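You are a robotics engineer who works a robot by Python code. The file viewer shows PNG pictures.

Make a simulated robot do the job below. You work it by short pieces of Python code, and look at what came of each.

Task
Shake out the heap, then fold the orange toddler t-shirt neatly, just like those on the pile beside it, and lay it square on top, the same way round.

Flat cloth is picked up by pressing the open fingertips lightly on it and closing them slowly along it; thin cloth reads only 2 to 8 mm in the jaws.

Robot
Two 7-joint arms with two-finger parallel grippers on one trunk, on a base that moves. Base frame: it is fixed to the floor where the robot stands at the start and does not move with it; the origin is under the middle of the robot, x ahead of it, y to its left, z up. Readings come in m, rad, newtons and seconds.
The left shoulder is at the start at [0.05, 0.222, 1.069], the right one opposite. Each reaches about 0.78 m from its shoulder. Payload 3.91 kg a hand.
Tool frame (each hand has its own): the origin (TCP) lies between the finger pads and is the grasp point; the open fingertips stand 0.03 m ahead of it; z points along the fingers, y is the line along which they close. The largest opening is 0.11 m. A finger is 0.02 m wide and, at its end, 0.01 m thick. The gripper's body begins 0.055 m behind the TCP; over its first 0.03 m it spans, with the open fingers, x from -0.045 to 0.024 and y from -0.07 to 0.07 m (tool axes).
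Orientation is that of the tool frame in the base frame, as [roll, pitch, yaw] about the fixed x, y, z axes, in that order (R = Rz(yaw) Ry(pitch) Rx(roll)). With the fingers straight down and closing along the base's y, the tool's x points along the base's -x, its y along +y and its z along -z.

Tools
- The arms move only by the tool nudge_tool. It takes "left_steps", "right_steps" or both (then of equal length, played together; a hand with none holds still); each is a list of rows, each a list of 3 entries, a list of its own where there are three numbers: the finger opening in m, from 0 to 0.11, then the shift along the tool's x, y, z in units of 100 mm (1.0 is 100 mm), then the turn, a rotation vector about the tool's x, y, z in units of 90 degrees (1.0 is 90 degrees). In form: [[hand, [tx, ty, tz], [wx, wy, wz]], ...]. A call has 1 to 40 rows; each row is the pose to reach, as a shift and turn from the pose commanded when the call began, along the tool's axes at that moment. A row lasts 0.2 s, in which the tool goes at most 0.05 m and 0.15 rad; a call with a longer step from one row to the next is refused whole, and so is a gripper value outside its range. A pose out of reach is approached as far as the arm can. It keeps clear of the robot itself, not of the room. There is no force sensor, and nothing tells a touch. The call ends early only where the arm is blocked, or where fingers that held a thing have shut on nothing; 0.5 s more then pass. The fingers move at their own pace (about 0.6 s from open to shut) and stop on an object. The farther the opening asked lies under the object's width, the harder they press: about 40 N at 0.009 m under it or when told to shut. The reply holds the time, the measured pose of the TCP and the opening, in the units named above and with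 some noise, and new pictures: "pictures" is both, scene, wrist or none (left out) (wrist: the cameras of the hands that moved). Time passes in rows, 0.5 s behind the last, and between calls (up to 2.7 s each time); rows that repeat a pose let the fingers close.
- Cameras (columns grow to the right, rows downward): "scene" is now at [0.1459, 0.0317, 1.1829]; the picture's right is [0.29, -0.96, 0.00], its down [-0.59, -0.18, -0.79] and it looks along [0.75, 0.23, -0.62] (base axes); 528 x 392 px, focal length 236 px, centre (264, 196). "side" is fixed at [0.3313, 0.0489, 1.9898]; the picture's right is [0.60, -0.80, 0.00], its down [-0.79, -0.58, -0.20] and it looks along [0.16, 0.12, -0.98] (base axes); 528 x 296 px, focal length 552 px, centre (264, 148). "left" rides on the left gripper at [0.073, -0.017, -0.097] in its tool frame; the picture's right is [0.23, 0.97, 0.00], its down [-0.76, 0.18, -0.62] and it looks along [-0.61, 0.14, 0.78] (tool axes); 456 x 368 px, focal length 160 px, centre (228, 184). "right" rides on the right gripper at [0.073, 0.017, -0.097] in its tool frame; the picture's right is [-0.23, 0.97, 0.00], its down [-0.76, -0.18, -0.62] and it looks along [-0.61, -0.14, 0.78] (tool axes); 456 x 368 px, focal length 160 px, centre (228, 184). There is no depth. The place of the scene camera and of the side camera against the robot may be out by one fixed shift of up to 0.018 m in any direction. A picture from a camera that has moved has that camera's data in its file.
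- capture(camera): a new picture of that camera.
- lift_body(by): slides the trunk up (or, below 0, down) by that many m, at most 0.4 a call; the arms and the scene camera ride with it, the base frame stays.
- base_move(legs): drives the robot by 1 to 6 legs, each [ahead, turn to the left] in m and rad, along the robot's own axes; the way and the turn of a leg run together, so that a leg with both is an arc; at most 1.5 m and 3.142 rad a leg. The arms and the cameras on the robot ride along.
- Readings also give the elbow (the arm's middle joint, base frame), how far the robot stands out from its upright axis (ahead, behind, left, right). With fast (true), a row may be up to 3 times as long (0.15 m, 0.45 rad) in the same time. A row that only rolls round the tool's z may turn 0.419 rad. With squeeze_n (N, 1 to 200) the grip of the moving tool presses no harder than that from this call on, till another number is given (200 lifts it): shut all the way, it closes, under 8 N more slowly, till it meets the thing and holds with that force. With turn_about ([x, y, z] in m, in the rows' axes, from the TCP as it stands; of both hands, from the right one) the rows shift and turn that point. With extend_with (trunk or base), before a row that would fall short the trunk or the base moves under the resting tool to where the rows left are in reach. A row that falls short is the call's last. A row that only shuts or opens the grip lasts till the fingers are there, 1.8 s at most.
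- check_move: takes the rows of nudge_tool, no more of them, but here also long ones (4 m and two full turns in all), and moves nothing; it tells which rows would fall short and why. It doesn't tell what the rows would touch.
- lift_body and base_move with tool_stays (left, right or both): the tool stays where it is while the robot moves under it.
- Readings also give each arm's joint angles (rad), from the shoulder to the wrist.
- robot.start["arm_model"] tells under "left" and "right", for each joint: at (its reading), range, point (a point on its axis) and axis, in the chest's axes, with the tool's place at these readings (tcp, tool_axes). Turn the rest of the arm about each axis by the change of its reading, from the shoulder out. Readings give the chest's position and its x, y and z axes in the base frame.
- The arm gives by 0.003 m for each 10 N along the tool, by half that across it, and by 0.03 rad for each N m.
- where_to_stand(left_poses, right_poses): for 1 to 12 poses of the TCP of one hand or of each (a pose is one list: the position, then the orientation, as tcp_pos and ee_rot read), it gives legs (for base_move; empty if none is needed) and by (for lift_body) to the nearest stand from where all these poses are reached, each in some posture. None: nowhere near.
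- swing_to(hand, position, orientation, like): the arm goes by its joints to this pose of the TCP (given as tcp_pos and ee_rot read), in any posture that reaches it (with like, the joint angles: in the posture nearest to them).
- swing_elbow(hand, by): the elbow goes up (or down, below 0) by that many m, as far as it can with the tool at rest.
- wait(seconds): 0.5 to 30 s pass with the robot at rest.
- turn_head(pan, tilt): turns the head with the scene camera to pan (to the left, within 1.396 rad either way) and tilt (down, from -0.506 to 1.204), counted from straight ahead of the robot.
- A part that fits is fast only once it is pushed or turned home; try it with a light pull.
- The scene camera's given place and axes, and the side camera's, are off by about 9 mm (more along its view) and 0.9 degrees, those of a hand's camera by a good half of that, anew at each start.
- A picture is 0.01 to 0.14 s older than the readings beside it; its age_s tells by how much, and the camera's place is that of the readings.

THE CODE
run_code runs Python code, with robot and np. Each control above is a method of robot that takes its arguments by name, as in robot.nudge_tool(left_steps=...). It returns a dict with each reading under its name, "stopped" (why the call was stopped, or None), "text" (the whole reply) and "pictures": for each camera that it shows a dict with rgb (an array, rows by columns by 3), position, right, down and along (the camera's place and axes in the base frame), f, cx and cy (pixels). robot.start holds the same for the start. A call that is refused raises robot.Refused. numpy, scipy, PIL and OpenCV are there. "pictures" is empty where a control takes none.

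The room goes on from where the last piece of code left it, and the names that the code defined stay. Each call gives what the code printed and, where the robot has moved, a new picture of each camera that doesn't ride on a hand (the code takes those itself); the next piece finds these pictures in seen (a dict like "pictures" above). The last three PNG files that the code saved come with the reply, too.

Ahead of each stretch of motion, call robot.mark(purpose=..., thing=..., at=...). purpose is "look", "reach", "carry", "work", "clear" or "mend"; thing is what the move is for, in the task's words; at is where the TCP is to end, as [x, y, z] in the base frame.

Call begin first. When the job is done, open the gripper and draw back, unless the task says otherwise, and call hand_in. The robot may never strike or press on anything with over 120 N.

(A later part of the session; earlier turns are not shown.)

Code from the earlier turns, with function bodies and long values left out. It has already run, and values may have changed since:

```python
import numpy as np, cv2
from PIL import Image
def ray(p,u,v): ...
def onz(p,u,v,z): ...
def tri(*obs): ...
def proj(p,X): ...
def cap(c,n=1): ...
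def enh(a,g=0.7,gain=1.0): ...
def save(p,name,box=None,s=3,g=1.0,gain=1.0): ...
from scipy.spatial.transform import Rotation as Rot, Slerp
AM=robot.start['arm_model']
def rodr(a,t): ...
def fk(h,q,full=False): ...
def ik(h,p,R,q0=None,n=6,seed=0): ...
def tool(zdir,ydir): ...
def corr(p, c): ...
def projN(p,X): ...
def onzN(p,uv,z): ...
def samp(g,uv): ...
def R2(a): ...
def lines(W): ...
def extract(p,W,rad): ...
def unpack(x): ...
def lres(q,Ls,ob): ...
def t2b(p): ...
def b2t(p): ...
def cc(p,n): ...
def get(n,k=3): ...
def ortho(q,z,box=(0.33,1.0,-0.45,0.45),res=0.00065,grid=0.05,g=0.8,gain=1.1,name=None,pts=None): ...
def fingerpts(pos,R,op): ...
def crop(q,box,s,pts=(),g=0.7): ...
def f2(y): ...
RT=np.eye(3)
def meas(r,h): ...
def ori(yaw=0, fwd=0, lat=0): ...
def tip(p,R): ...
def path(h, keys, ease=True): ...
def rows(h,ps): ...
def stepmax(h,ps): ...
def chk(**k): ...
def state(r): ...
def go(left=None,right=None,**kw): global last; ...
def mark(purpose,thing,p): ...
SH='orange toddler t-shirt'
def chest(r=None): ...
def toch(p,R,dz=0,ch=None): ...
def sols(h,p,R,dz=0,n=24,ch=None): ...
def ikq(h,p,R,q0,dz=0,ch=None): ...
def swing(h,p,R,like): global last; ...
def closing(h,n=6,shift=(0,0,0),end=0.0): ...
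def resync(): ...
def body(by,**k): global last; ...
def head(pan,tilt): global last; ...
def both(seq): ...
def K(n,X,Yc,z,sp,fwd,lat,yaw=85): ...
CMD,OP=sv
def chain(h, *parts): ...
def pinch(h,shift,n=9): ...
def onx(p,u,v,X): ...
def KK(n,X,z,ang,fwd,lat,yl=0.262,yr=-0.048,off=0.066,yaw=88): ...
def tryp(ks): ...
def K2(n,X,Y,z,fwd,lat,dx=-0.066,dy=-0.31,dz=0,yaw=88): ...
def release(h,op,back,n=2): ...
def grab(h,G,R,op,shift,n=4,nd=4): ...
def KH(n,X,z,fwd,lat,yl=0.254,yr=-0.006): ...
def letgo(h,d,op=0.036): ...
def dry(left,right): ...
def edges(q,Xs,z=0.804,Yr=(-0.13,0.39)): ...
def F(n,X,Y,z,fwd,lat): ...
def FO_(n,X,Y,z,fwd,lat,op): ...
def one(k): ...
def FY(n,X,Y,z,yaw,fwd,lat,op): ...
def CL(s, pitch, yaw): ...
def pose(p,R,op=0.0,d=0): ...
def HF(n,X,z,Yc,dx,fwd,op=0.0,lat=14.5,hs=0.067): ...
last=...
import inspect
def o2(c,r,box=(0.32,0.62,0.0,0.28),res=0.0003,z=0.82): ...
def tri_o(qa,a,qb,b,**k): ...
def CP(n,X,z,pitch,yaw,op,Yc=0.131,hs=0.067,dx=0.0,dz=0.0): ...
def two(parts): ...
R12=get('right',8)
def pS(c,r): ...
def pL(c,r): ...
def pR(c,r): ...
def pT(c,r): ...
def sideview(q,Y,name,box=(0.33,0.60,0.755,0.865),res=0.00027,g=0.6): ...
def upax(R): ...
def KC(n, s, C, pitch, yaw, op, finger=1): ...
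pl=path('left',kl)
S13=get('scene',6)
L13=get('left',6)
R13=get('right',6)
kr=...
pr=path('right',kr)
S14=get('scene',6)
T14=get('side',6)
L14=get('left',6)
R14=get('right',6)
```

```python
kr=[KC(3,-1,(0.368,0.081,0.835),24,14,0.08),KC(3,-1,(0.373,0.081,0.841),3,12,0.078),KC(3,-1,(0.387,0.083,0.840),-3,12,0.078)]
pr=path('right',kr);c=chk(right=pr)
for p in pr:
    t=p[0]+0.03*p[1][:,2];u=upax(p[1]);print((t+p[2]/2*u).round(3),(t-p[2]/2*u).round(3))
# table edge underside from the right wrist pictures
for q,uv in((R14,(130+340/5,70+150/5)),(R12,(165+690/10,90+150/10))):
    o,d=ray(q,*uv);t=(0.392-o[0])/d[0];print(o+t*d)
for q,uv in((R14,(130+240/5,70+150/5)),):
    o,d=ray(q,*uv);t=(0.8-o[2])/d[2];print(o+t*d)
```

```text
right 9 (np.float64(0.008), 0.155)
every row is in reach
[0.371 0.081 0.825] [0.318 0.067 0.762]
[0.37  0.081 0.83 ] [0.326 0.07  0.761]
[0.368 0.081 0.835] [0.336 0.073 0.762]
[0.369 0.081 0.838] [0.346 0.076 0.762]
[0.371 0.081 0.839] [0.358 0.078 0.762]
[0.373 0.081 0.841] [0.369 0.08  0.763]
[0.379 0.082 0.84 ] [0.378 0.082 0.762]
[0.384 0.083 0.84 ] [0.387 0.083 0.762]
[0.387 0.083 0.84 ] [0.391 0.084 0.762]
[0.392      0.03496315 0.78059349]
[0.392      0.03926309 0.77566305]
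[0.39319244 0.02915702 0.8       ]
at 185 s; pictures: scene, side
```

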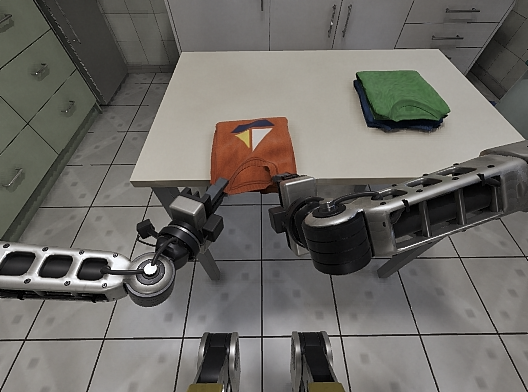

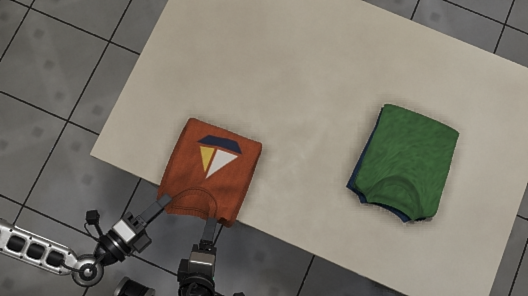

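```python
kr=[KC(4,-1,(0.368,0.081,0.835),24,14,0.08),KC(3,-1,(0.373,0.081,0.841),3,12,0.078),KC(3,-1,(0.387,0.083,0.841),-3,12,0.078)]
pr=path('right',kr);print(stepmax('right',pr))
mark('reach',SH,pr[-1][0])
r=go(right=pr)
S15=get('scene',6);T15=get('side',6);L15=get('left',6);R15=get('right',6)
save(R15,'a.png',(130,70,330,230),5,0.55)
Image.fromarray(np.vstack([crop(S15,(205,155,305,210),10,g=0.55),ortho(T15,0.81,box=(0.33,0.43,0.025,0.235),res=0.0002,g=0.55,grid=0.025)[:,:1000]])).save('c.png')
```

```text
(np.float64(0.008), 0.123)
left tcp [0.3557 0.2    0.8085] tip [0.3831 0.189  0.8034] err mm [ 0.1 -0.1  0.3] rot err [-0.003 -0.002  0.003] open 0.008 q [0.841, 0.813, -1.85, 2.128, -0.867, -1.143, 0.293] elbow [0.17 0.54 0.95]
right tcp [0.3599 0.0777 0.8005] tip [0.3892 0.0839 0.8021] err mm [0.2 0.5 0. ] rot err [ 0.004 -0.001 -0.003] open 0.0773 q [0.949, 0.393, -2.105, 1.855, -0.888, -1.648, 0.447] elbow [ 0.23 -0.21  0.93]
t 187.5 chest [-0.044  0.111  1.1  ] stopped None
at 188 s; pictures: scene, side, a.png, c.png
```

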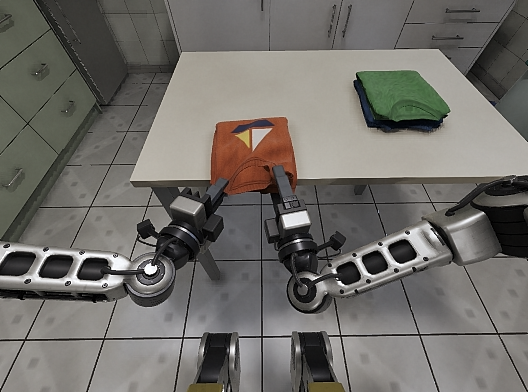

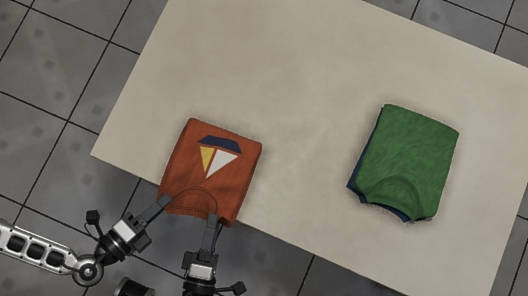

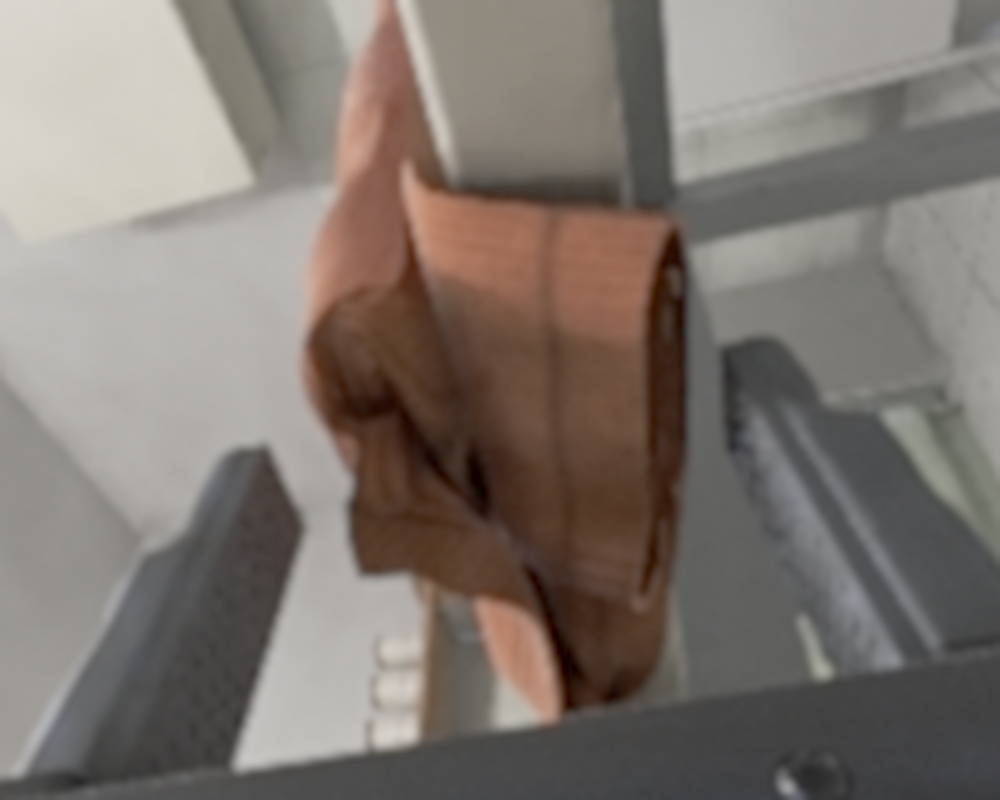

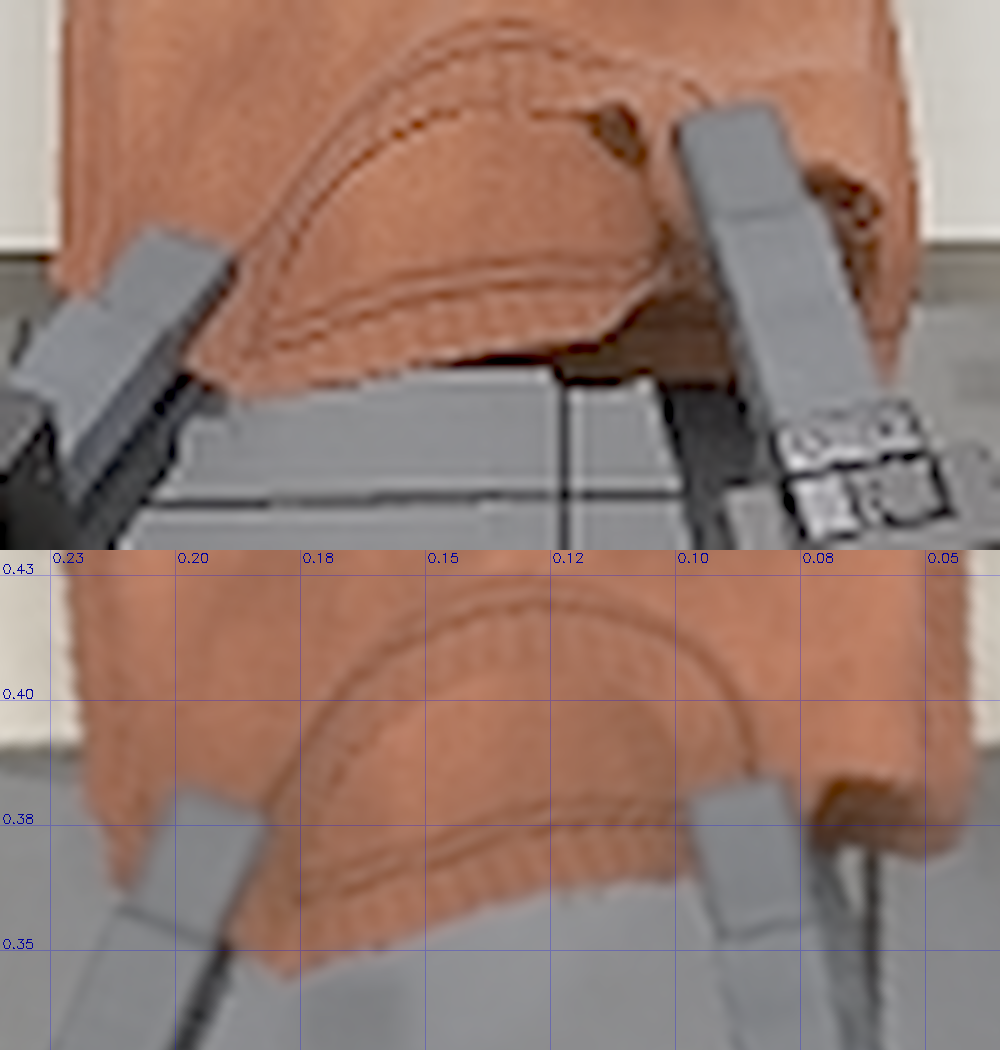

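```python
def onY(q,u,v,Y): o,d=ray(q,u,v);return (o+(Y-o[1])/d[1]*d).round(4)
for n,c,r_,Y in [('inner corner',680,235,0.042),('inner',680,440,0.085),('inner',680,490,0.095),('outer',648,440,0.07),('outer',645,500,0.083),('flap end',640,605,0.11),('neck',358,572,0.085),('neck',358,572,0.09),('arch',305,370,0.065),('shoulder',405,270,0.052),('lowfinger',725,350,0.074),('lowfinger',727,447,0.094)]:
    print(n,onY(R15,130+c/5,70+r_/5,Y))
im=crop(R15,(130,70,330,230),5,pts=[np.array([x,y,z]) for x,z in((0.38,0.775),(0.37,0.775)) for y in (0.045,0.065,0.085,0.105)],g=0.55);Image.fromarray(im).save('a.png')
```

```text
inner corner [0.3782 0.042  0.7676]
inner [0.3864 0.085  0.769 ]
inner [0.384  0.095  0.7699]
outer [0.3715 0.07   0.775 ]
outer [0.3716 0.083  0.7767]
flap end [0.3703 0.11   0.7803]
neck [0.3675 0.085  0.8272]
neck [0.372  0.09   0.8296]
arch [0.4009 0.065  0.8337]
shoulder [0.4039 0.052  0.8102]
lowfinger [0.3946 0.074  0.7596]
lowfinger [0.392  0.094  0.7601]
at 188 s; pictures: a.png
```

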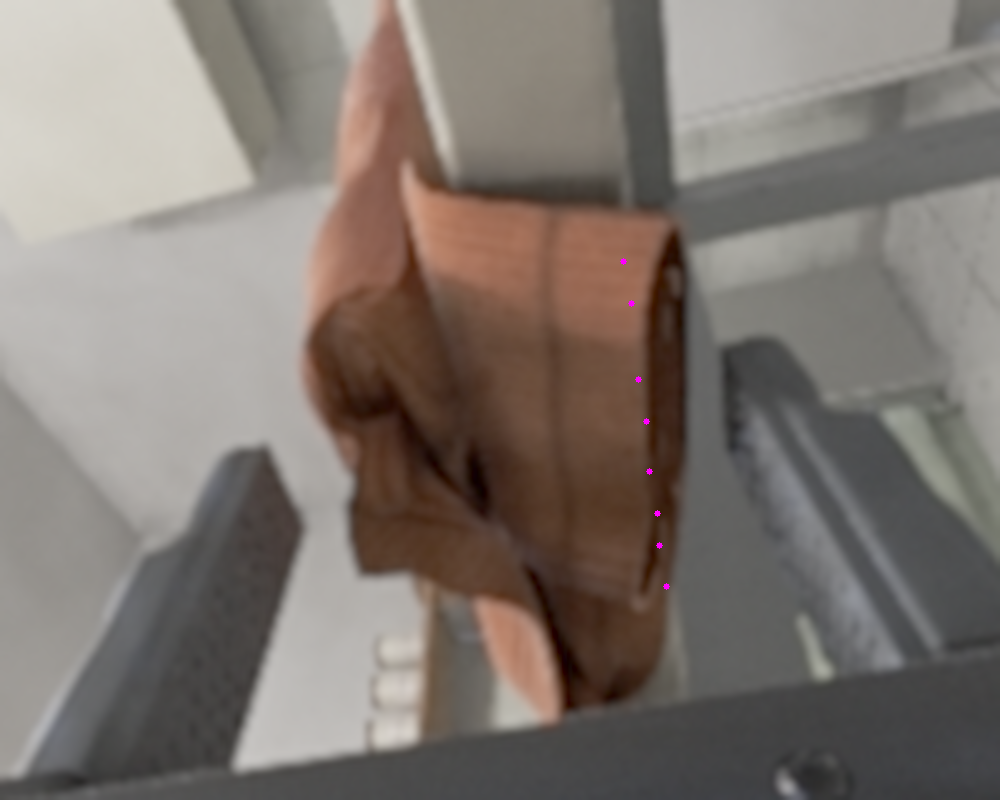

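```python
pts=[(0.3895,0.7690,0.074),(0.3855,0.7730,0.069),(0.3795,0.7775,0.064),(0.3745,0.7840,0.058),(0.3715,0.7910,0.052),(0.3705,0.7975,0.046),(0.376,0.799,0.043),(0.382,0.799,0.043),(0.386,0.799,0.043)]
pr=[KC(1,-1,(x,0.084-(0.391-x)*0.1,z),-3+min(i,6)*1.2,12,o,-1)[1:] for i,(x,z,o) in enumerate(pts)]
print(stepmax('right',pr))
mark('reach',SH,pr[-1][0])
r=go(right=pr)
S16=get('scene',6);T16=get('side',6);R16=get('right',6)
save(R16,'a.png',(130,70,330,230),5,0.55)
Image.fromarray(np.vstack([crop(S16,(205,155,305,210),10,g=0.55),ortho(T16,0.81,box=(0.33,0.43,0.025,0.235),res=0.0002,g=0.55,grid=0.025)[:,:1000]])).save('c.png')
```

```text
(np.float64(0.006), 0.021)
left tcp [0.3556 0.2    0.8085] tip [0.3831 0.189  0.8034] err mm [ 0.  -0.1  0.3] rot err [-0.003 -0.002  0.003] open 0.008 q [0.841, 0.813, -1.85, 2.128, -0.867, -1.143, 0.293] elbow [0.17 0.54 0.95]
right tcp [0.3582 0.078  0.8224] tip [0.3874 0.0842 0.8203] err mm [-0.1  0.4 -0.2] rot err [ 0.002 -0.002 -0.001] open 0.0433 q [0.997, 0.443, -2.04, 2.016, -0.737, -1.611, 0.332] elbow [ 0.23 -0.22  0.94]
t 189.8 chest [-0.044  0.111  1.1  ] stopped None
at 190 s; pictures: scene, side, a.png, c.png
```

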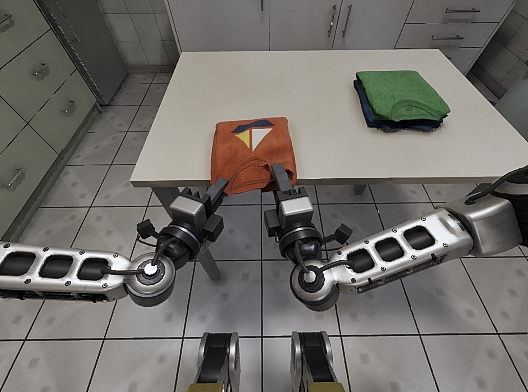

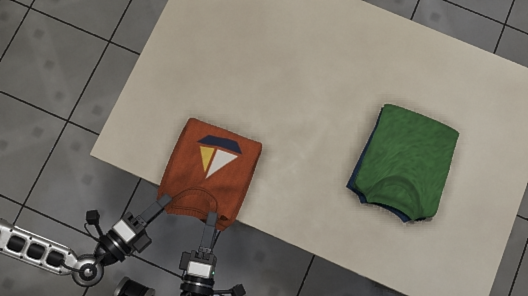

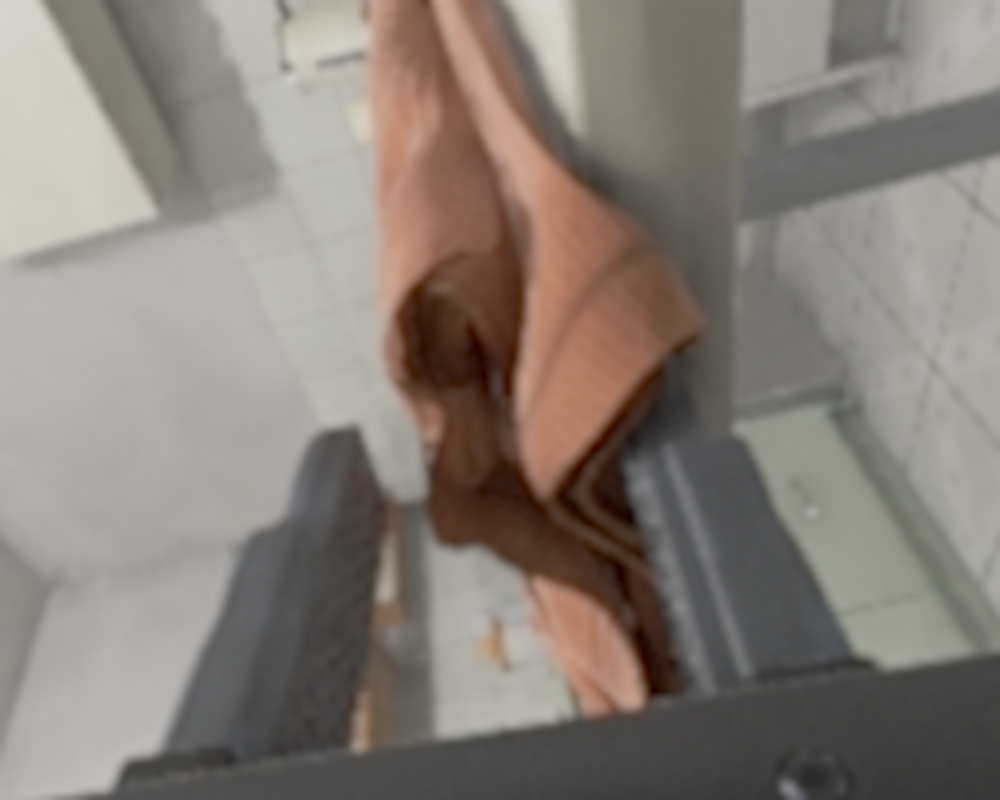

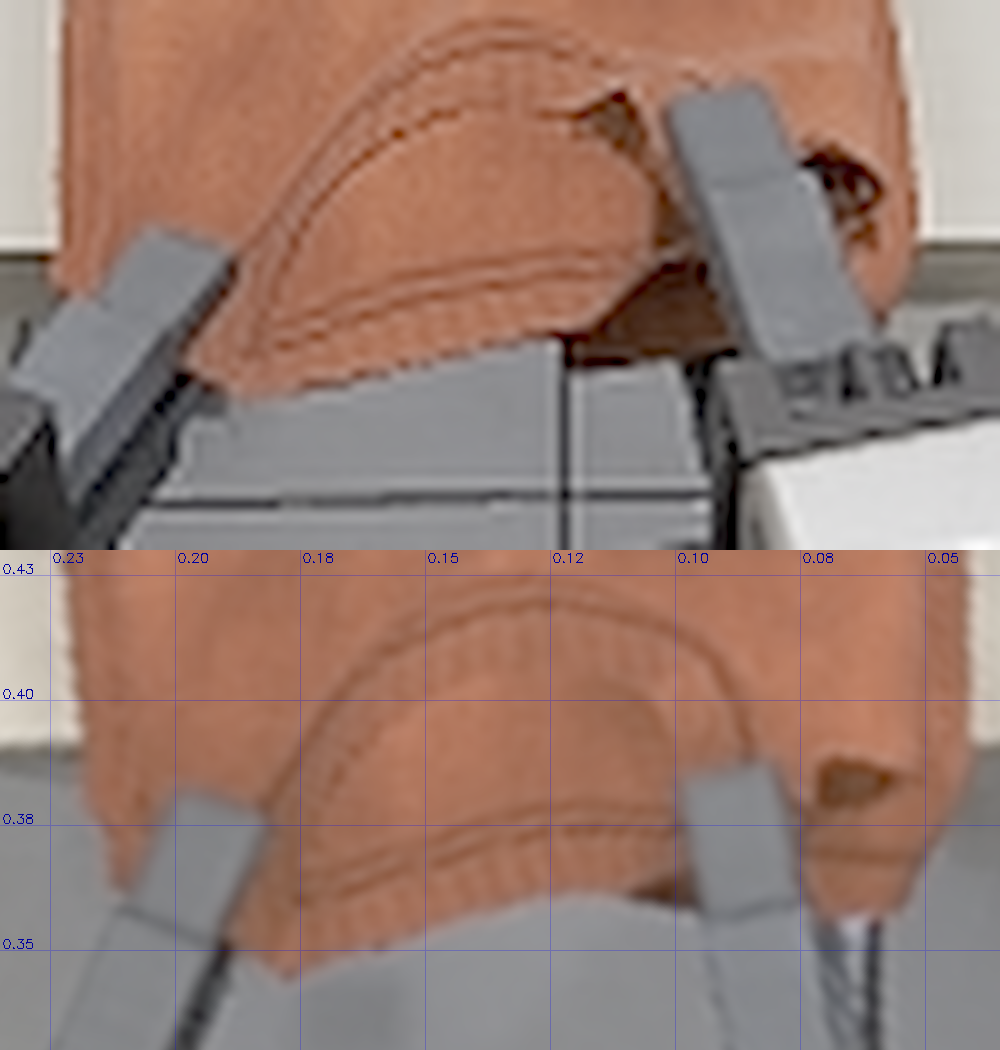

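```python
pr=[KC(1,-1,(0.386,0.0835,0.800),11,13,0.043,-1)[1:],KC(1,-1,(0.386,0.0835,0.8005),18,14,0.040,-1)[1:],KC(1,-1,(0.386,0.0835,0.801),22,15,0.030,-1)[1:],KC(1,-1,(0.386,0.0835,0.801),22,15,0.020,-1)[1:]]
k=KC(1,-1,(0.3875,0.084,0.8075),22,15,0.0,0)[1:]
pr+=[(k[0],k[1],0.012),k]
print(stepmax('right',pr))
mark('reach',SH,pr[-1][0])
r=go(right=pr)
S17=get('scene',6);T17=get('side',6);R17=get('right',6)
save(R17,'a.png',(130,50,330,230),5,0.55)
Image.fromarray(np.vstack([crop(S17,(205,155,305,210),10,g=0.55),ortho(T17,0.81,box=(0.33,0.43,0.025,0.235),res=0.0002,g=0.55,grid=0.025)[:,:1000]])).save('b.png')
ortho(T17,0.82,box=(0.30,0.60,0.0,0.28),res=0.0003,name='c.png');
```

```text
(np.float64(0.005), 0.123)
left tcp [0.3556 0.2    0.8085] tip [0.3831 0.189  0.8034] err mm [ 0.  -0.1  0.3] rot err [-0.003 -0.002  0.003] open 0.008 q [0.84, 0.813, -1.852, 2.126, -0.869, -1.143, 0.295] elbow [0.17 0.54 0.95]
right tcp [0.3605 0.0771 0.8187] tip [0.3874 0.0843 0.8075] err mm [-0.1  0.3 -0. ] rot err [ 0.002  0.001 -0.002] open 0.0076 q [1.089, 0.513, -1.951, 2.149, -0.34, -1.459, 0.213] elbow [ 0.24 -0.24  0.97]
t 192.1 chest [-0.044  0.111  1.1  ] stopped None
at 192 s; pictures: scene, side, a.png, b.png, c.png
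```

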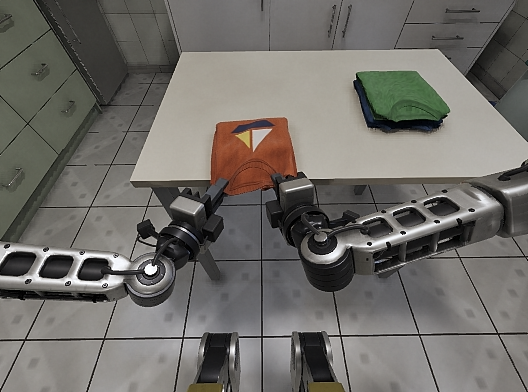

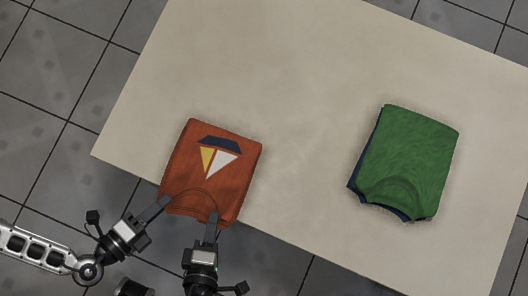

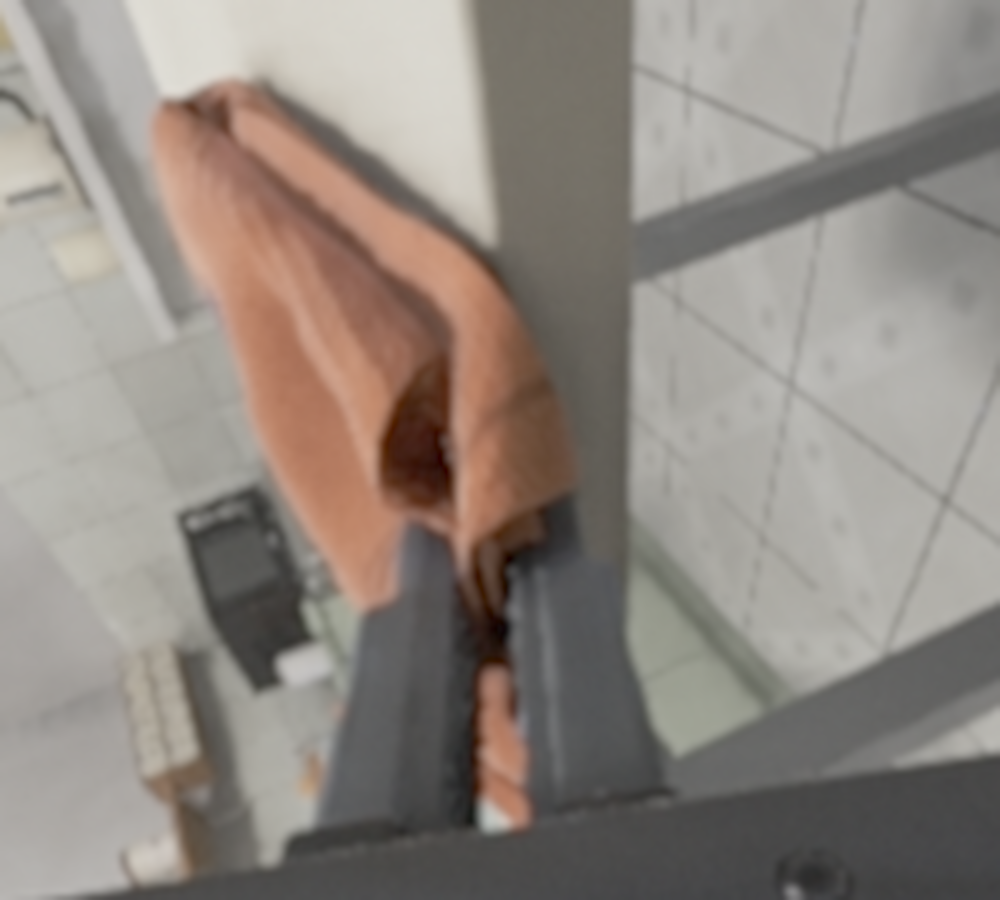

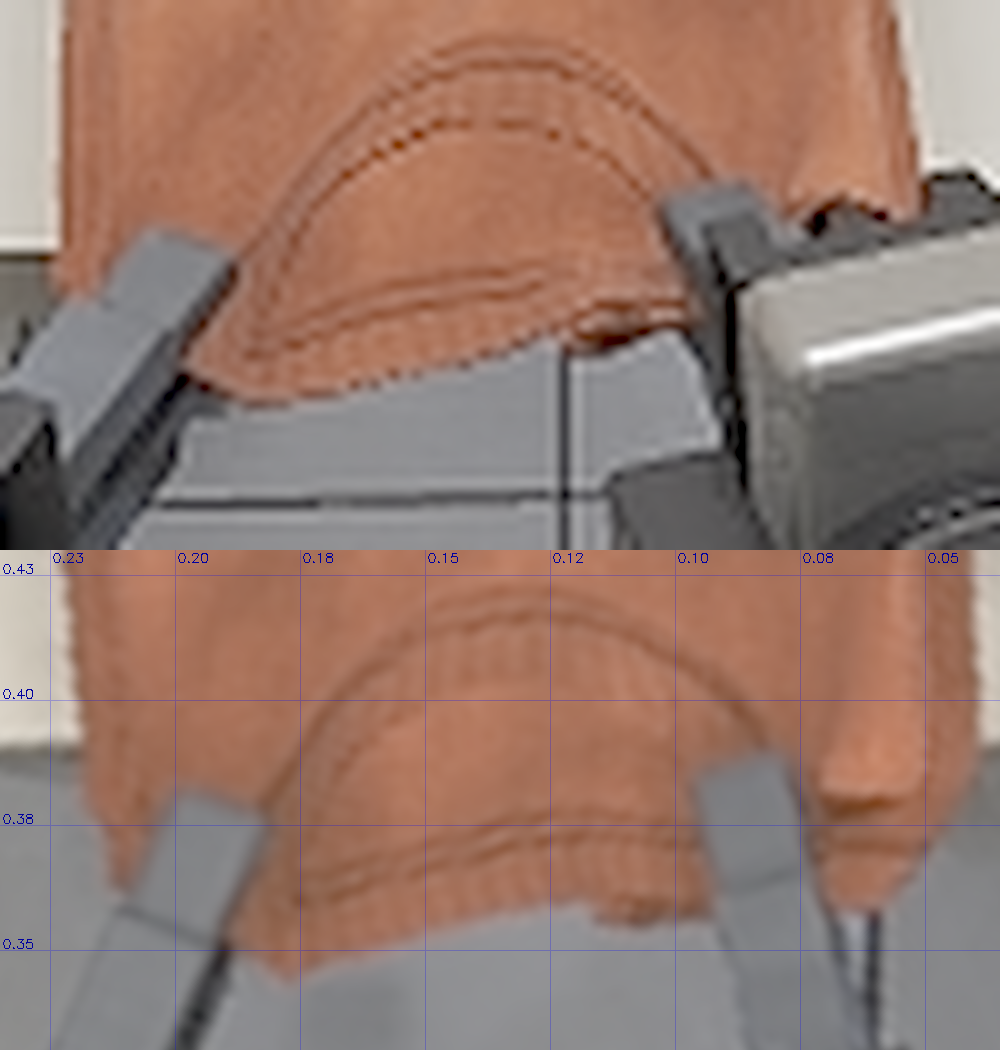

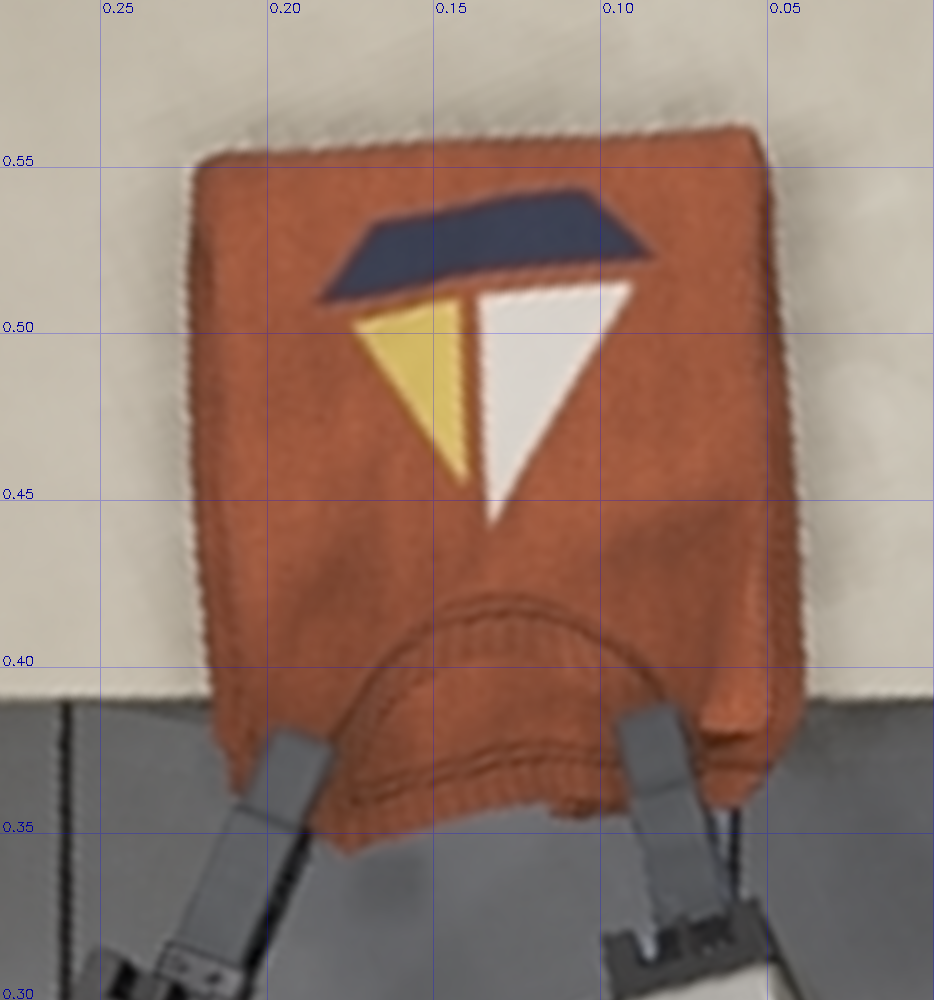

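```python
state(last);print(OP)
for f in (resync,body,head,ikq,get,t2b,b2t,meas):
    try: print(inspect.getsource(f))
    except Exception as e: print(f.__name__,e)
S18=get('scene',4);T18=get('side',4)
ortho(T18,0.82,box=(0.30,0.80,-0.40,0.28),res=0.0007,name='a.png')
print([k for k in last.keys()])
print(last['text'])
```

```text
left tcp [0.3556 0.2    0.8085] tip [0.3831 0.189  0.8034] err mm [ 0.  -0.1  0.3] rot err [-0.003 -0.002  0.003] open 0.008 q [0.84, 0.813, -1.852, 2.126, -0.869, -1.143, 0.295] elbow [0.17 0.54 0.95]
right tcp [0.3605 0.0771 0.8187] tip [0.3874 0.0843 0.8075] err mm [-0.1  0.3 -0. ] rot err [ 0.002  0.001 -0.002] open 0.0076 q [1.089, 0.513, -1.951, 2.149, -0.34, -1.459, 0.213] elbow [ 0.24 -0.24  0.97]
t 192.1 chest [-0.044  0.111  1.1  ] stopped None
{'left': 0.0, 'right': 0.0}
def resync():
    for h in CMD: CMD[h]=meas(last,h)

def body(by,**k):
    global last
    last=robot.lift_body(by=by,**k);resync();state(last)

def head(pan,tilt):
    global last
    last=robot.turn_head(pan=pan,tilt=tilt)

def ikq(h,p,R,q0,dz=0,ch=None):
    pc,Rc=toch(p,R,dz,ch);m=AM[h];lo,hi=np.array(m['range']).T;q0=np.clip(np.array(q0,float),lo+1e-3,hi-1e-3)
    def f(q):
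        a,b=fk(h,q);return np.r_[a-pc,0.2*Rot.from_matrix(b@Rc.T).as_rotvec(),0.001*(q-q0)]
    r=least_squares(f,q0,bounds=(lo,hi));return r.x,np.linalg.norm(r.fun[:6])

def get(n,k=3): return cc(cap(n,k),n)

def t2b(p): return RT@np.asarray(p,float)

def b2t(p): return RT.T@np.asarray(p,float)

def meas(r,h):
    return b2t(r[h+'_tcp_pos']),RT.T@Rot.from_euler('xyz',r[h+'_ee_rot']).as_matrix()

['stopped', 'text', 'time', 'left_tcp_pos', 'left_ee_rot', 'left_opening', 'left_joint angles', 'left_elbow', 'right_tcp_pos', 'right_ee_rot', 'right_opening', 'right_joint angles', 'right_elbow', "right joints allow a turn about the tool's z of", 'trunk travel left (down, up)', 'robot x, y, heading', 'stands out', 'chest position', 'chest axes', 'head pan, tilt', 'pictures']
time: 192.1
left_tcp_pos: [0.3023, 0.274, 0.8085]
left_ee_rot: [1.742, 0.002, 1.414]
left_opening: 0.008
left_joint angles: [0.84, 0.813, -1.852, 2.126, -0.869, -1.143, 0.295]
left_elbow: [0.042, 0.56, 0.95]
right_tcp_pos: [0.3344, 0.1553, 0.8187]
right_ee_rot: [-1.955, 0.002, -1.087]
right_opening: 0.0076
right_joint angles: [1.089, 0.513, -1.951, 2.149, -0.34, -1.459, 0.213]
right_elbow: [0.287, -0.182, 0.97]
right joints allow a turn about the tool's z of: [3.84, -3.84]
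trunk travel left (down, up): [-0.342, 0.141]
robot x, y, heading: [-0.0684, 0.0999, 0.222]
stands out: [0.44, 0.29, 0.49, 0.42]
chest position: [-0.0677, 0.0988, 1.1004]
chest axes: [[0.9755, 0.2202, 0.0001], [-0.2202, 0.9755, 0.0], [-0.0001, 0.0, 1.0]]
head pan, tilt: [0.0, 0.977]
at 192 s; pictures: a.png
```

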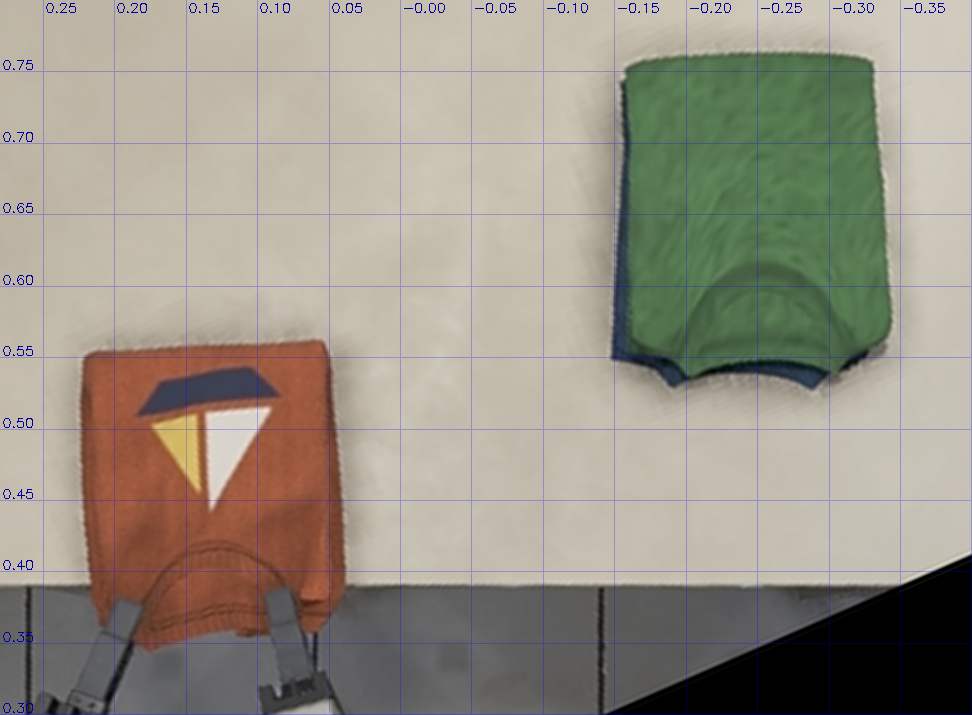

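```python
print(AM['left']['range'],AM['right']['range'])
GL=np.array([0.3831,0.189,0.8034]);GR=np.array([0.3874,0.0843,0.8075]);GM=(GL+GR)/2
def PK(n,X,Y,z,pitch,rot=0.0,op=0.0,yl=22,yr=15,spread=0.0):
    # pair key: midpoint of the clamp tips at X,Y,z; rot (deg) turns the pair about z
    Rz=Rot.from_euler('z',rot,degrees=True).as_matrix();out=[]
    for s,G,yw in((1,GL,yl),(-1,GR,yr)):
        d=G-GM;d[2]=0;d[1]+=s*spread;R=Rz@CL(s,pitch,yw);out.append((n,tip(np.array([X,Y,z])+Rz@d,R),R,op))
    return tuple(out)
keys=[PK(1,0.73,-0.238,1.06,52),PK(1,0.675,-0.239,0.99,45),PK(1,0.592,-0.241,0.91,33),PK(1,0.577,-0.241,0.852,28),PK(1,0.49,-0.241,0.88,28)]
def eul(R): return list(Rot.from_matrix(RT@R).as_euler('xyz'))
w=robot.where_to_stand(left_poses=[list(t2b(k[0][1]))+eul(k[0][2]) for k in keys],right_poses=[list(t2b(k[1][1]))+eul(k[1][2]) for k in keys]);print(w['text'])
```

```text
[[-1.15192, 2.96706], [-0.40143, 2.56563], [-2.56563, 2.56563], [0.03491, 2.51327], [-2.86234, 2.86234], [-2.00713, 2.00713], [-3.00197, 3.00197]] [[-1.15192, 2.96706], [-0.40143, 2.56563], [-2.56563, 2.56563], [0.03491, 2.51327], [-2.86234, 2.86234], [-2.00713, 2.00713], [-3.00197, 3.00197]]
legs: [[0.0, -1.107], [0.3354, 0.0], [0.0, 1.107]]
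by: 0.1
at 192 s; pictures: scene, side
```

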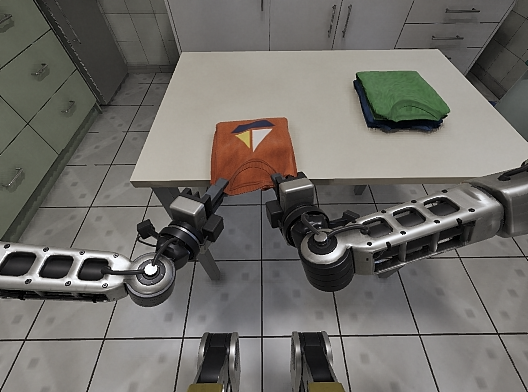

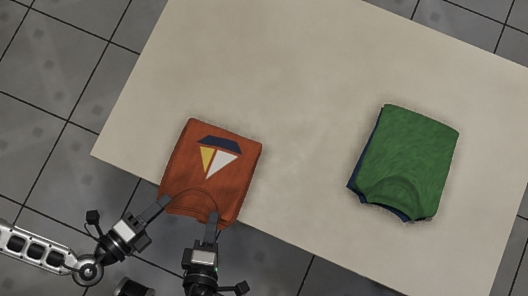

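```python
c0,A0=chest();print(c0,A0.round(3))
def stand(d,th,dz=0):
    h0=np.arctan2(A0[1,0],A0[0,0]);Rz0=Rot.from_euler('z',h0).as_matrix()
    off=np.array([d/th*np.sin(th),d/th*(1-np.cos(th)),dz])
    return c0+Rz0@off,Rot.from_euler('z',h0+th).as_matrix()
carry=PK(1,0.44,0.137,1.06,45)
q0={h:np.array(last[h+'_joint angles']) for h in('left','right')}
qc={}
for i,h in enumerate(('left','right')):
    q=q0[h]
    for k in (PK(1,0.40,0.137,0.88,25),PK(1,0.42,0.137,0.97,35),carry): q,e=ikq(h,k[i][1],k[i][2],q,ch=(c0,A0))
    qc[h]=q;print(h,q.round(2),round(e,4))
for d,th,dz in [(0.25,-0.5,0),(0.25,-0.7,0),(0.3,-0.7,0),(0.2,-0.6,0),(0.25,-0.5,0.08),(0.25,-0.7,0.08),(0.3,-0.8,0.08),(0.18,-0.55,0.08)]:
    ch=stand(d,th,dz);print('---',d,th,dz,ch[0].round(3))
    for i,h in enumerate(('left','right')):
        q=qc[h];lo,hi=np.array(AM[h]['range']).T;out=[]
        for k in keys:
            q,e=ikq(h,k[i][1],k[i][2],q,ch=ch);P_,_,pts=fk(h,q,True);el=ch[0]+ch[1]@pts[3];wr=ch[0]+ch[1]@pts[5];sh=ch[0]+ch[1]@pts[1]
            out.append('e%.3f m%.2f(j%d) r%.2f elz%.2f'%(e,np.minimum(q-lo,hi-q).min(),np.minimum(q-lo,hi-q).argmin(),np.linalg.norm(wr-sh),el[2]))
        print(h,' | '.join(out),q.round(2),el.round(2))
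```

```text
[-0.04406204  0.11136995  1.1004    ] [[ 1.     0.002 -0.   ]
 [-0.002  1.     0.   ]
 [ 0.     0.     1.   ]]
left [ 1.76  0.75 -1.36  2.12  1.21 -1.37 -0.54] 0.0
right [ 1.67  0.48 -1.27  2.02  1.06 -1.59 -0.36] 0.0
--- 0.25 -0.5 0 [0.196 0.05  1.1  ]
left e0.000 m0.42(j5) r0.46 elz1.17 | e0.000 m0.40(j5) r0.40 elz1.14 | e0.000 m0.19(j5) r0.35 elz1.09 | e0.000 m0.16(j5) r0.37 elz1.05 | e0.000 m0.00(j5) r0.36 elz1.09 [ 1.57 -0.26 -1.98  1.97  0.66 -2.01  0.78] [0.55 0.   1.09]
right e0.000 m0.66(j5) r0.51 elz1.11 | e0.000 m0.86(j5) r0.43 elz1.05 | e0.000 m0.47(j3) r0.34 elz1.00 | e0.000 m0.49(j3) r0.34 elz0.98 | e0.000 m0.20(j3) r0.27 elz1.04 [ 0.57  1.35 -1.    2.32  0.71 -0.36 -1.07] [ 0.04 -0.45  1.04]
--- 0.25 -0.7 0 [0.186 0.027 1.1  ]
left e0.000 m0.33(j5) r0.40 elz1.16 | e0.000 m0.29(j5) r0.34 elz1.13 | e0.000 m0.04(j5) r0.30 elz1.08 | e0.000 m0.01(j5) r0.32 elz1.04 | e0.000 m0.00(j5) r0.31 elz1.14 [ 1.73 -0.15 -2.1   2.17  0.9  -2.01  1.11] [ 0.55 -0.07  1.14]
right e0.000 m0.32(j1) r0.56 elz1.13 | e0.000 m0.65(j1) r0.48 elz1.05 | e0.000 m0.65(j3) r0.38 elz0.97 | e0.000 m0.65(j3) r0.38 elz0.93 | e0.000 m0.32(j3) r0.30 elz0.96 [ 0.7   0.94 -1.02  2.19  0.88 -0.61 -1.36] [ 0.03 -0.43  0.96]
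--- 0.3 -0.7 0 [0.232 0.01  1.1  ]
left e0.000 m0.24(j5) r0.36 elz1.17 | e0.000 m0.19(j5) r0.30 elz1.14 | e0.000 m0.00(j5) r0.28 elz1.12 | e0.000 m0.00(j5) r0.30 elz1.10 | e0.000 m0.00(j5) r0.31 elz1.15 [ 1.79 -0.35 -2.09  2.18  1.1  -2.01  1.3 ] [ 0.54 -0.12  1.15]
right e0.000 m0.50(j1) r0.51 elz1.12 | e0.000 m0.78(j1) r0.43 elz1.05 | e0.000 m0.44(j3) r0.33 elz0.97 | e0.000 m0.46(j3) r0.34 elz0.94 | e0.000 m0.16(j3) r0.26 elz0.99 [ 0.66  1.1  -1.08  2.35  0.74 -0.54 -1.2 ] [ 0.04 -0.45  0.99]
--- 0.2 -0.6 0 [0.144 0.053 1.1  ]
left e0.000 m0.46(j5) r0.47 elz1.17 | e0.000 m0.45(j5) r0.40 elz1.13 | e0.000 m0.25(j5) r0.35 elz1.08 | e0.000 m0.22(j5) r0.36 elz1.04 | e0.000 m0.00(j5) r0.34 elz1.07 [ 1.5  -0.   -1.94  2.03  0.52 -2.01  0.66] [0.54 0.02 1.07]
right e0.000 m0.27(j1) r0.58 elz1.15 | e0.000 m0.68(j1) r0.50 elz1.05 | e0.000 m0.77(j3) r0.41 elz0.97 | e0.000 m0.77(j3) r0.41 elz0.94 | e0.000 m0.42(j3) r0.33 elz0.96 [ 0.67  0.96 -0.92  2.09  0.97 -0.59 -1.44] [ 0.03 -0.42  0.96]
--- 0.25 -0.5 0.08 [0.196 0.05  1.18 ]
left e0.000 m0.50(j5) r0.44 elz1.21 | e0.000 m0.46(j5) r0.40 elz1.17 | e0.000 m0.25(j5) r0.38 elz1.11 | e0.000 m0.24(j5) r0.41 elz1.07 | e0.000 m0.00(j5) r0.39 elz0.97 [ 0.78 -0.05 -1.73  1.82 -0.3  -2.01  0.12] [0.51 0.09 0.97]
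right e0.000 m0.80(j1) r0.50 elz1.15 | e0.000 m0.87(j3) r0.43 elz1.10 | e0.000 m0.57(j3) r0.36 elz1.05 | e0.000 m0.67(j3) r0.38 elz1.02 | e0.000 m0.37(j3) r0.31 elz1.07 [ 0.28  1.2  -0.89  2.15  0.54 -0.26 -1.14] [ 0.04 -0.43  1.07]
--- 0.25 -0.7 0.08 [0.186 0.027 1.18 ]
left e0.000 m0.42(j5) r0.38 elz1.20 | e0.000 m0.36(j5) r0.34 elz1.17 | e0.000 m0.11(j5) r0.33 elz1.10 | e0.000 m0.10(j5) r0.36 elz1.06 | e0.000 m0.00(j5) r0.35 elz0.91 [ 0.46  0.16 -1.45  2.01 -0.67 -2.01 -0.12] [0.49 0.1  0.91]
right e0.000 m0.39(j1) r0.54 elz1.16 | e0.000 m0.68(j1) r0.47 elz1.09 | e0.000 m0.75(j3) r0.40 elz1.02 | e0.000 m0.83(j3) r0.42 elz0.99 | e0.000 m0.48(j3) r0.34 elz1.02 [ 0.57  0.89 -1.11  2.03  0.77 -0.42 -1.43] [ 0.03 -0.42  1.02]
--- 0.3 -0.8 0.08 [ 0.225 -0.003  1.18 ]
left e0.000 m0.30(j5) r0.31 elz1.20 | e0.000 m0.19(j3) r0.27 elz1.16 | e0.000 m0.00(j5) r0.28 elz1.15 | e0.000 m0.00(j5) r0.32 elz1.12 | e0.000 m0.00(j5) r0.32 elz1.16 [ 1.56 -0.34 -2.36  2.11  0.99 -2.01  1.48] [ 0.53 -0.16  1.16]
right e0.000 m0.36(j1) r0.52 elz1.16 | e0.000 m0.63(j1) r0.45 elz1.09 | e0.000 m0.64(j3) r0.38 elz1.01 | e0.000 m0.73(j3) r0.40 elz0.99 | e0.000 m0.39(j3) r0.32 elz1.01 [ 0.59  0.86 -1.21  2.12  0.65 -0.44 -1.35] [ 0.03 -0.43  1.01]
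--- 0.18 -0.55 0.08 [0.127 0.063 1.18 ]
left e0.000 m0.61(j5) r0.48 elz1.21 | e0.000 m0.59(j5) r0.43 elz1.17 | e0.000 m0.41(j5) r0.40 elz1.11 | e0.000 m0.41(j5) r0.42 elz1.07 | e0.000 m0.13(j5) r0.40 elz1.06 [ 1.17  0.03 -1.92  1.8   0.14 -1.88  0.46] [0.51 0.07 1.06]
right e0.000 m0.37(j1) r0.58 elz1.18 | e0.000 m0.73(j1) r0.51 elz1.10 | e0.000 m0.91(j3) r0.44 elz1.02 | e0.000 m0.98(j3) r0.45 elz1.00 | e0.000 m0.61(j3) r0.37 elz1.02 [ 0.53  0.93 -0.96  1.9   0.94 -0.4  -1.56] [ 0.02 -0.4   1.02]
at 192 s; pictures: none, as the robot has not moved
```

```python
def back(k,d,up=0.0,op=0.02,n=3): return tuple((n,a[1]-d*a[2][:,2]+[0,0,up],a[2],op) for a in k)
keys=[PK(1,0.73,-0.238,1.05,55),PK(1,0.675,-0.239,0.99,48),PK(1,0.592,-0.241,0.91,35),PK(1,0.577,-0.241,0.852,30)];keys.append(back(keys[-1],0.07))
for d,th,dz in [(0.22,-0.45,0),(0.2,-0.5,0),(0.2,-0.4,0),(0.22,-0.45,0.08),(0.2,-0.5,0.08),(0.2,-0.4,0.08),(0.2,-0.47,0.12)]:
    ch=stand(d,th,dz);print('---',d,th,dz,ch[0].round(3))
    for i,h in enumerate(('left','right')):
        q=qc[h];lo,hi=np.array(AM[h]['range']).T;out=[]
        for k in keys:
            q,e=ikq(h,k[i][1],k[i][2],q,ch=ch);P_,_,pts=fk(h,q,True);el=ch[0]+ch[1]@pts[3];wr=ch[0]+ch[1]@pts[5];sh=ch[0]+ch[1]@pts[1]
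            out.append('e%.3f m%.2f(j%d) r%.2f elz%.2f'%(e,np.minimum(q-lo,hi-q).min(),np.minimum(q-lo,hi-q).argmin(),np.linalg.norm(wr-sh),el[2]))
        print(h,' | '.join(out),q.round(2),el.round(2))
```

```text
--- 0.22 -0.45 0 [0.168 0.062 1.1  ]
left e0.000 m0.49(j5) r0.50 elz1.17 | e0.000 m0.48(j5) r0.44 elz1.14 | e0.000 m0.32(j5) r0.38 elz1.09 | e0.000 m0.30(j5) r0.39 elz1.05 | e0.000 m0.07(j5) r0.35 elz1.06 [ 1.45 -0.04 -1.86  1.99  0.45 -1.94  0.49] [0.56 0.08 1.06]
right e0.000 m0.63(j5) r0.54 elz1.12 | e0.000 m0.81(j5) r0.45 elz1.06 | e0.000 m0.55(j3) r0.36 elz1.01 | e0.000 m0.56(j3) r0.36 elz0.98 | e0.000 m0.36(j3) r0.31 elz1.03 [ 0.75  1.28 -1.03  2.15  1.02 -0.44 -1.31] [ 0.06 -0.44  1.03]
--- 0.2 -0.5 0 [0.148 0.062 1.1  ]
left e0.000 m0.50(j5) r0.50 elz1.17 | e0.000 m0.50(j5) r0.44 elz1.14 | e0.000 m0.33(j5) r0.38 elz1.08 | e0.000 m0.31(j5) r0.39 elz1.05 | e0.000 m0.08(j5) r0.35 elz1.05 [ 1.44  0.06 -1.84  2.02  0.42 -1.93  0.46] [0.56 0.09 1.05]
right e0.000 m0.50(j1) r0.57 elz1.13 | e0.000 m0.81(j5) r0.49 elz1.06 | e0.000 m0.68(j3) r0.39 elz0.99 | e0.000 m0.68(j3) r0.39 elz0.96 | e0.000 m0.47(j3) r0.34 elz1.00 [ 0.76  1.1  -0.98  2.05  1.07 -0.55 -1.42] [ 0.06 -0.44  1.  ]
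--- 0.2 -0.4 0 [0.151 0.072 1.1  ]
left e0.000 m0.45(j1) r0.53 elz1.17 | e0.000 m0.52(j1) r0.47 elz1.14 | e0.000 m0.40(j5) r0.41 elz1.09 | e0.000 m0.37(j1) r0.41 elz1.05 | e0.000 m0.16(j5) r0.37 elz1.06 [ 1.45 -0.06 -1.84  1.91  0.43 -1.85  0.42] [0.54 0.11 1.06]
right e0.000 m0.64(j5) r0.54 elz1.12 | e0.000 m0.82(j5) r0.46 elz1.06 | e0.000 m0.59(j3) r0.37 elz1.01 | e0.000 m0.60(j3) r0.37 elz0.99 | e0.000 m0.40(j3) r0.32 elz1.04 [ 0.75  1.31 -1.03  2.11  1.05 -0.41 -1.32] [ 0.06 -0.44  1.04]
--- 0.22 -0.45 0.08 [0.168 0.062 1.18 ]
left e0.000 m0.58(j5) r0.49 elz1.21 | e0.000 m0.56(j5) r0.44 elz1.17 | e0.000 m0.38(j5) r0.41 elz1.11 | e0.000 m0.38(j5) r0.43 elz1.07 | e0.000 m0.14(j5) r0.38 elz1.08 [ 1.24 -0.04 -1.97  1.86  0.23 -1.86  0.5 ] [0.55 0.09 1.08]
right e0.000 m0.76(j1) r0.52 elz1.16 | e0.000 m0.98(j5) r0.45 elz1.11 | e0.000 m0.65(j3) r0.38 elz1.06 | e0.000 m0.73(j3) r0.40 elz1.03 | e0.000 m0.51(j3) r0.35 elz1.08 [ 0.56  1.18 -1.05  2.01  0.82 -0.29 -1.3 ] [ 0.07 -0.43  1.08]
--- 0.2 -0.5 0.08 [0.148 0.062 1.18 ]
left e0.000 m0.60(j5) r0.49 elz1.20 | e0.000 m0.58(j5) r0.44 elz1.17 | e0.000 m0.40(j5) r0.40 elz1.11 | e0.000 m0.40(j5) r0.42 elz1.07 | e0.000 m0.16(j5) r0.38 elz1.08 [ 1.24  0.06 -1.94  1.88  0.2  -1.85  0.47] [0.54 0.1  1.08]
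right e0.000 m0.57(j1) r0.55 elz1.17 | e0.000 m0.87(j1) r0.48 elz1.10 | e0.000 m0.78(j3) r0.41 elz1.04 | e0.000 m0.84(j3) r0.42 elz1.02 | e0.000 m0.60(j3) r0.37 elz1.05 [ 0.64  1.03 -1.07  1.91  0.96 -0.37 -1.47] [ 0.06 -0.43  1.05]
--- 0.2 -0.4 0.08 [0.151 0.072 1.18 ]
left e0.000 m0.48(j1) r0.52 elz1.21 | e0.000 m0.52(j1) r0.46 elz1.17 | e0.000 m0.42(j1) r0.43 elz1.11 | e0.000 m0.35(j1) r0.45 elz1.08 | e0.000 m0.24(j5) r0.40 elz1.08 [ 1.25 -0.07 -1.96  1.78  0.23 -1.77  0.45] [0.53 0.11 1.08]
right e0.000 m0.78(j5) r0.53 elz1.16 | e0.000 m0.98(j5) r0.46 elz1.11 | e0.000 m0.69(j3) r0.39 elz1.06 | e0.000 m0.77(j3) r0.41 elz1.04 | e0.000 m0.54(j3) r0.36 elz1.08 [ 0.55  1.21 -1.03  1.97  0.86 -0.27 -1.31] [ 0.07 -0.43  1.08]
--- 0.2 -0.47 0.12 [0.149 0.065 1.22 ]
left e0.000 m0.63(j1) r0.49 elz1.22 | e0.000 m0.63(j5) r0.45 elz1.19 | e0.000 m0.47(j5) r0.43 elz1.12 | e0.000 m0.43(j1) r0.45 elz1.09 | e0.000 m0.24(j5) r0.41 elz1.09 [ 1.14  0.02 -1.98  1.75  0.11 -1.77  0.47] [0.53 0.11 1.09]
right e0.000 m0.65(j1) r0.54 elz1.18 | e0.000 m0.93(j1) r0.48 elz1.13 | e0.000 m0.82(j3) r0.42 elz1.07 | e0.000 m0.93(j3) r0.44 elz1.05 | e0.000 m0.68(j3) r0.39 elz1.08 [ 0.57  1.03 -1.09  1.83  0.92 -0.26 -1.48] [ 0.07 -0.42  1.08]
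at 192 s; pictures: none, as the robot has not moved
```

```python
ks=[PK(3,0.388,0.1366,0.845,26),PK(4,0.405,0.1366,0.92,38),PK(2,0.417,0.1366,0.95,42)]
pl,pr,c=tryp(ks)
if 'every row' in c['text']:
    mark('carry',SH,(0.395,0.137,0.97))
    r=go(pl,pr)
    S19=get('scene',4);T19=get('side',4);L19=get('left',4);R19=get('right',4)
    save(S19,'a.png',(170,60,340,220),6,0.65)
    Image.fromarray(np.hstack([crop(L19,(150,20,330,230),3,g=0.6),crop(R19,(126,20,306,230),3,g=0.6)])).save('b.png')
    save(T19,'c.png',(140,90,300,250),5,0.7)
```

```text
left 9 (np.float64(0.023), 0.118)
right 9 (np.float64(0.023), 0.052)
every row is in reach
left tcp [0.3945 0.1969 0.9703] tip [0.4151 0.1885 0.9502] err mm [ 0.3 -0.4  0.2] rot err [ 0.001  0.003 -0.003] open 0.0078 q [1.534, 0.815, -1.536, 2.32, 0.782, -1.258, -0.332] elbow [0.23 0.54 1.09]
right tcp [0.3983 0.0787 0.9703] tip [0.4199 0.0845 0.9503] err mm [0.7 0.2 0.2] rot err [ 0.    -0.002  0.001] open 0.0071 q [1.511, 0.536, -1.517, 2.211, 0.714, -1.484, -0.145] elbow [ 0.27 -0.25  1.08]
t 194.5 chest [-0.044  0.111  1.099] stopped None
at 195 s; pictures: scene, side, a.png, b.png, c.png
```

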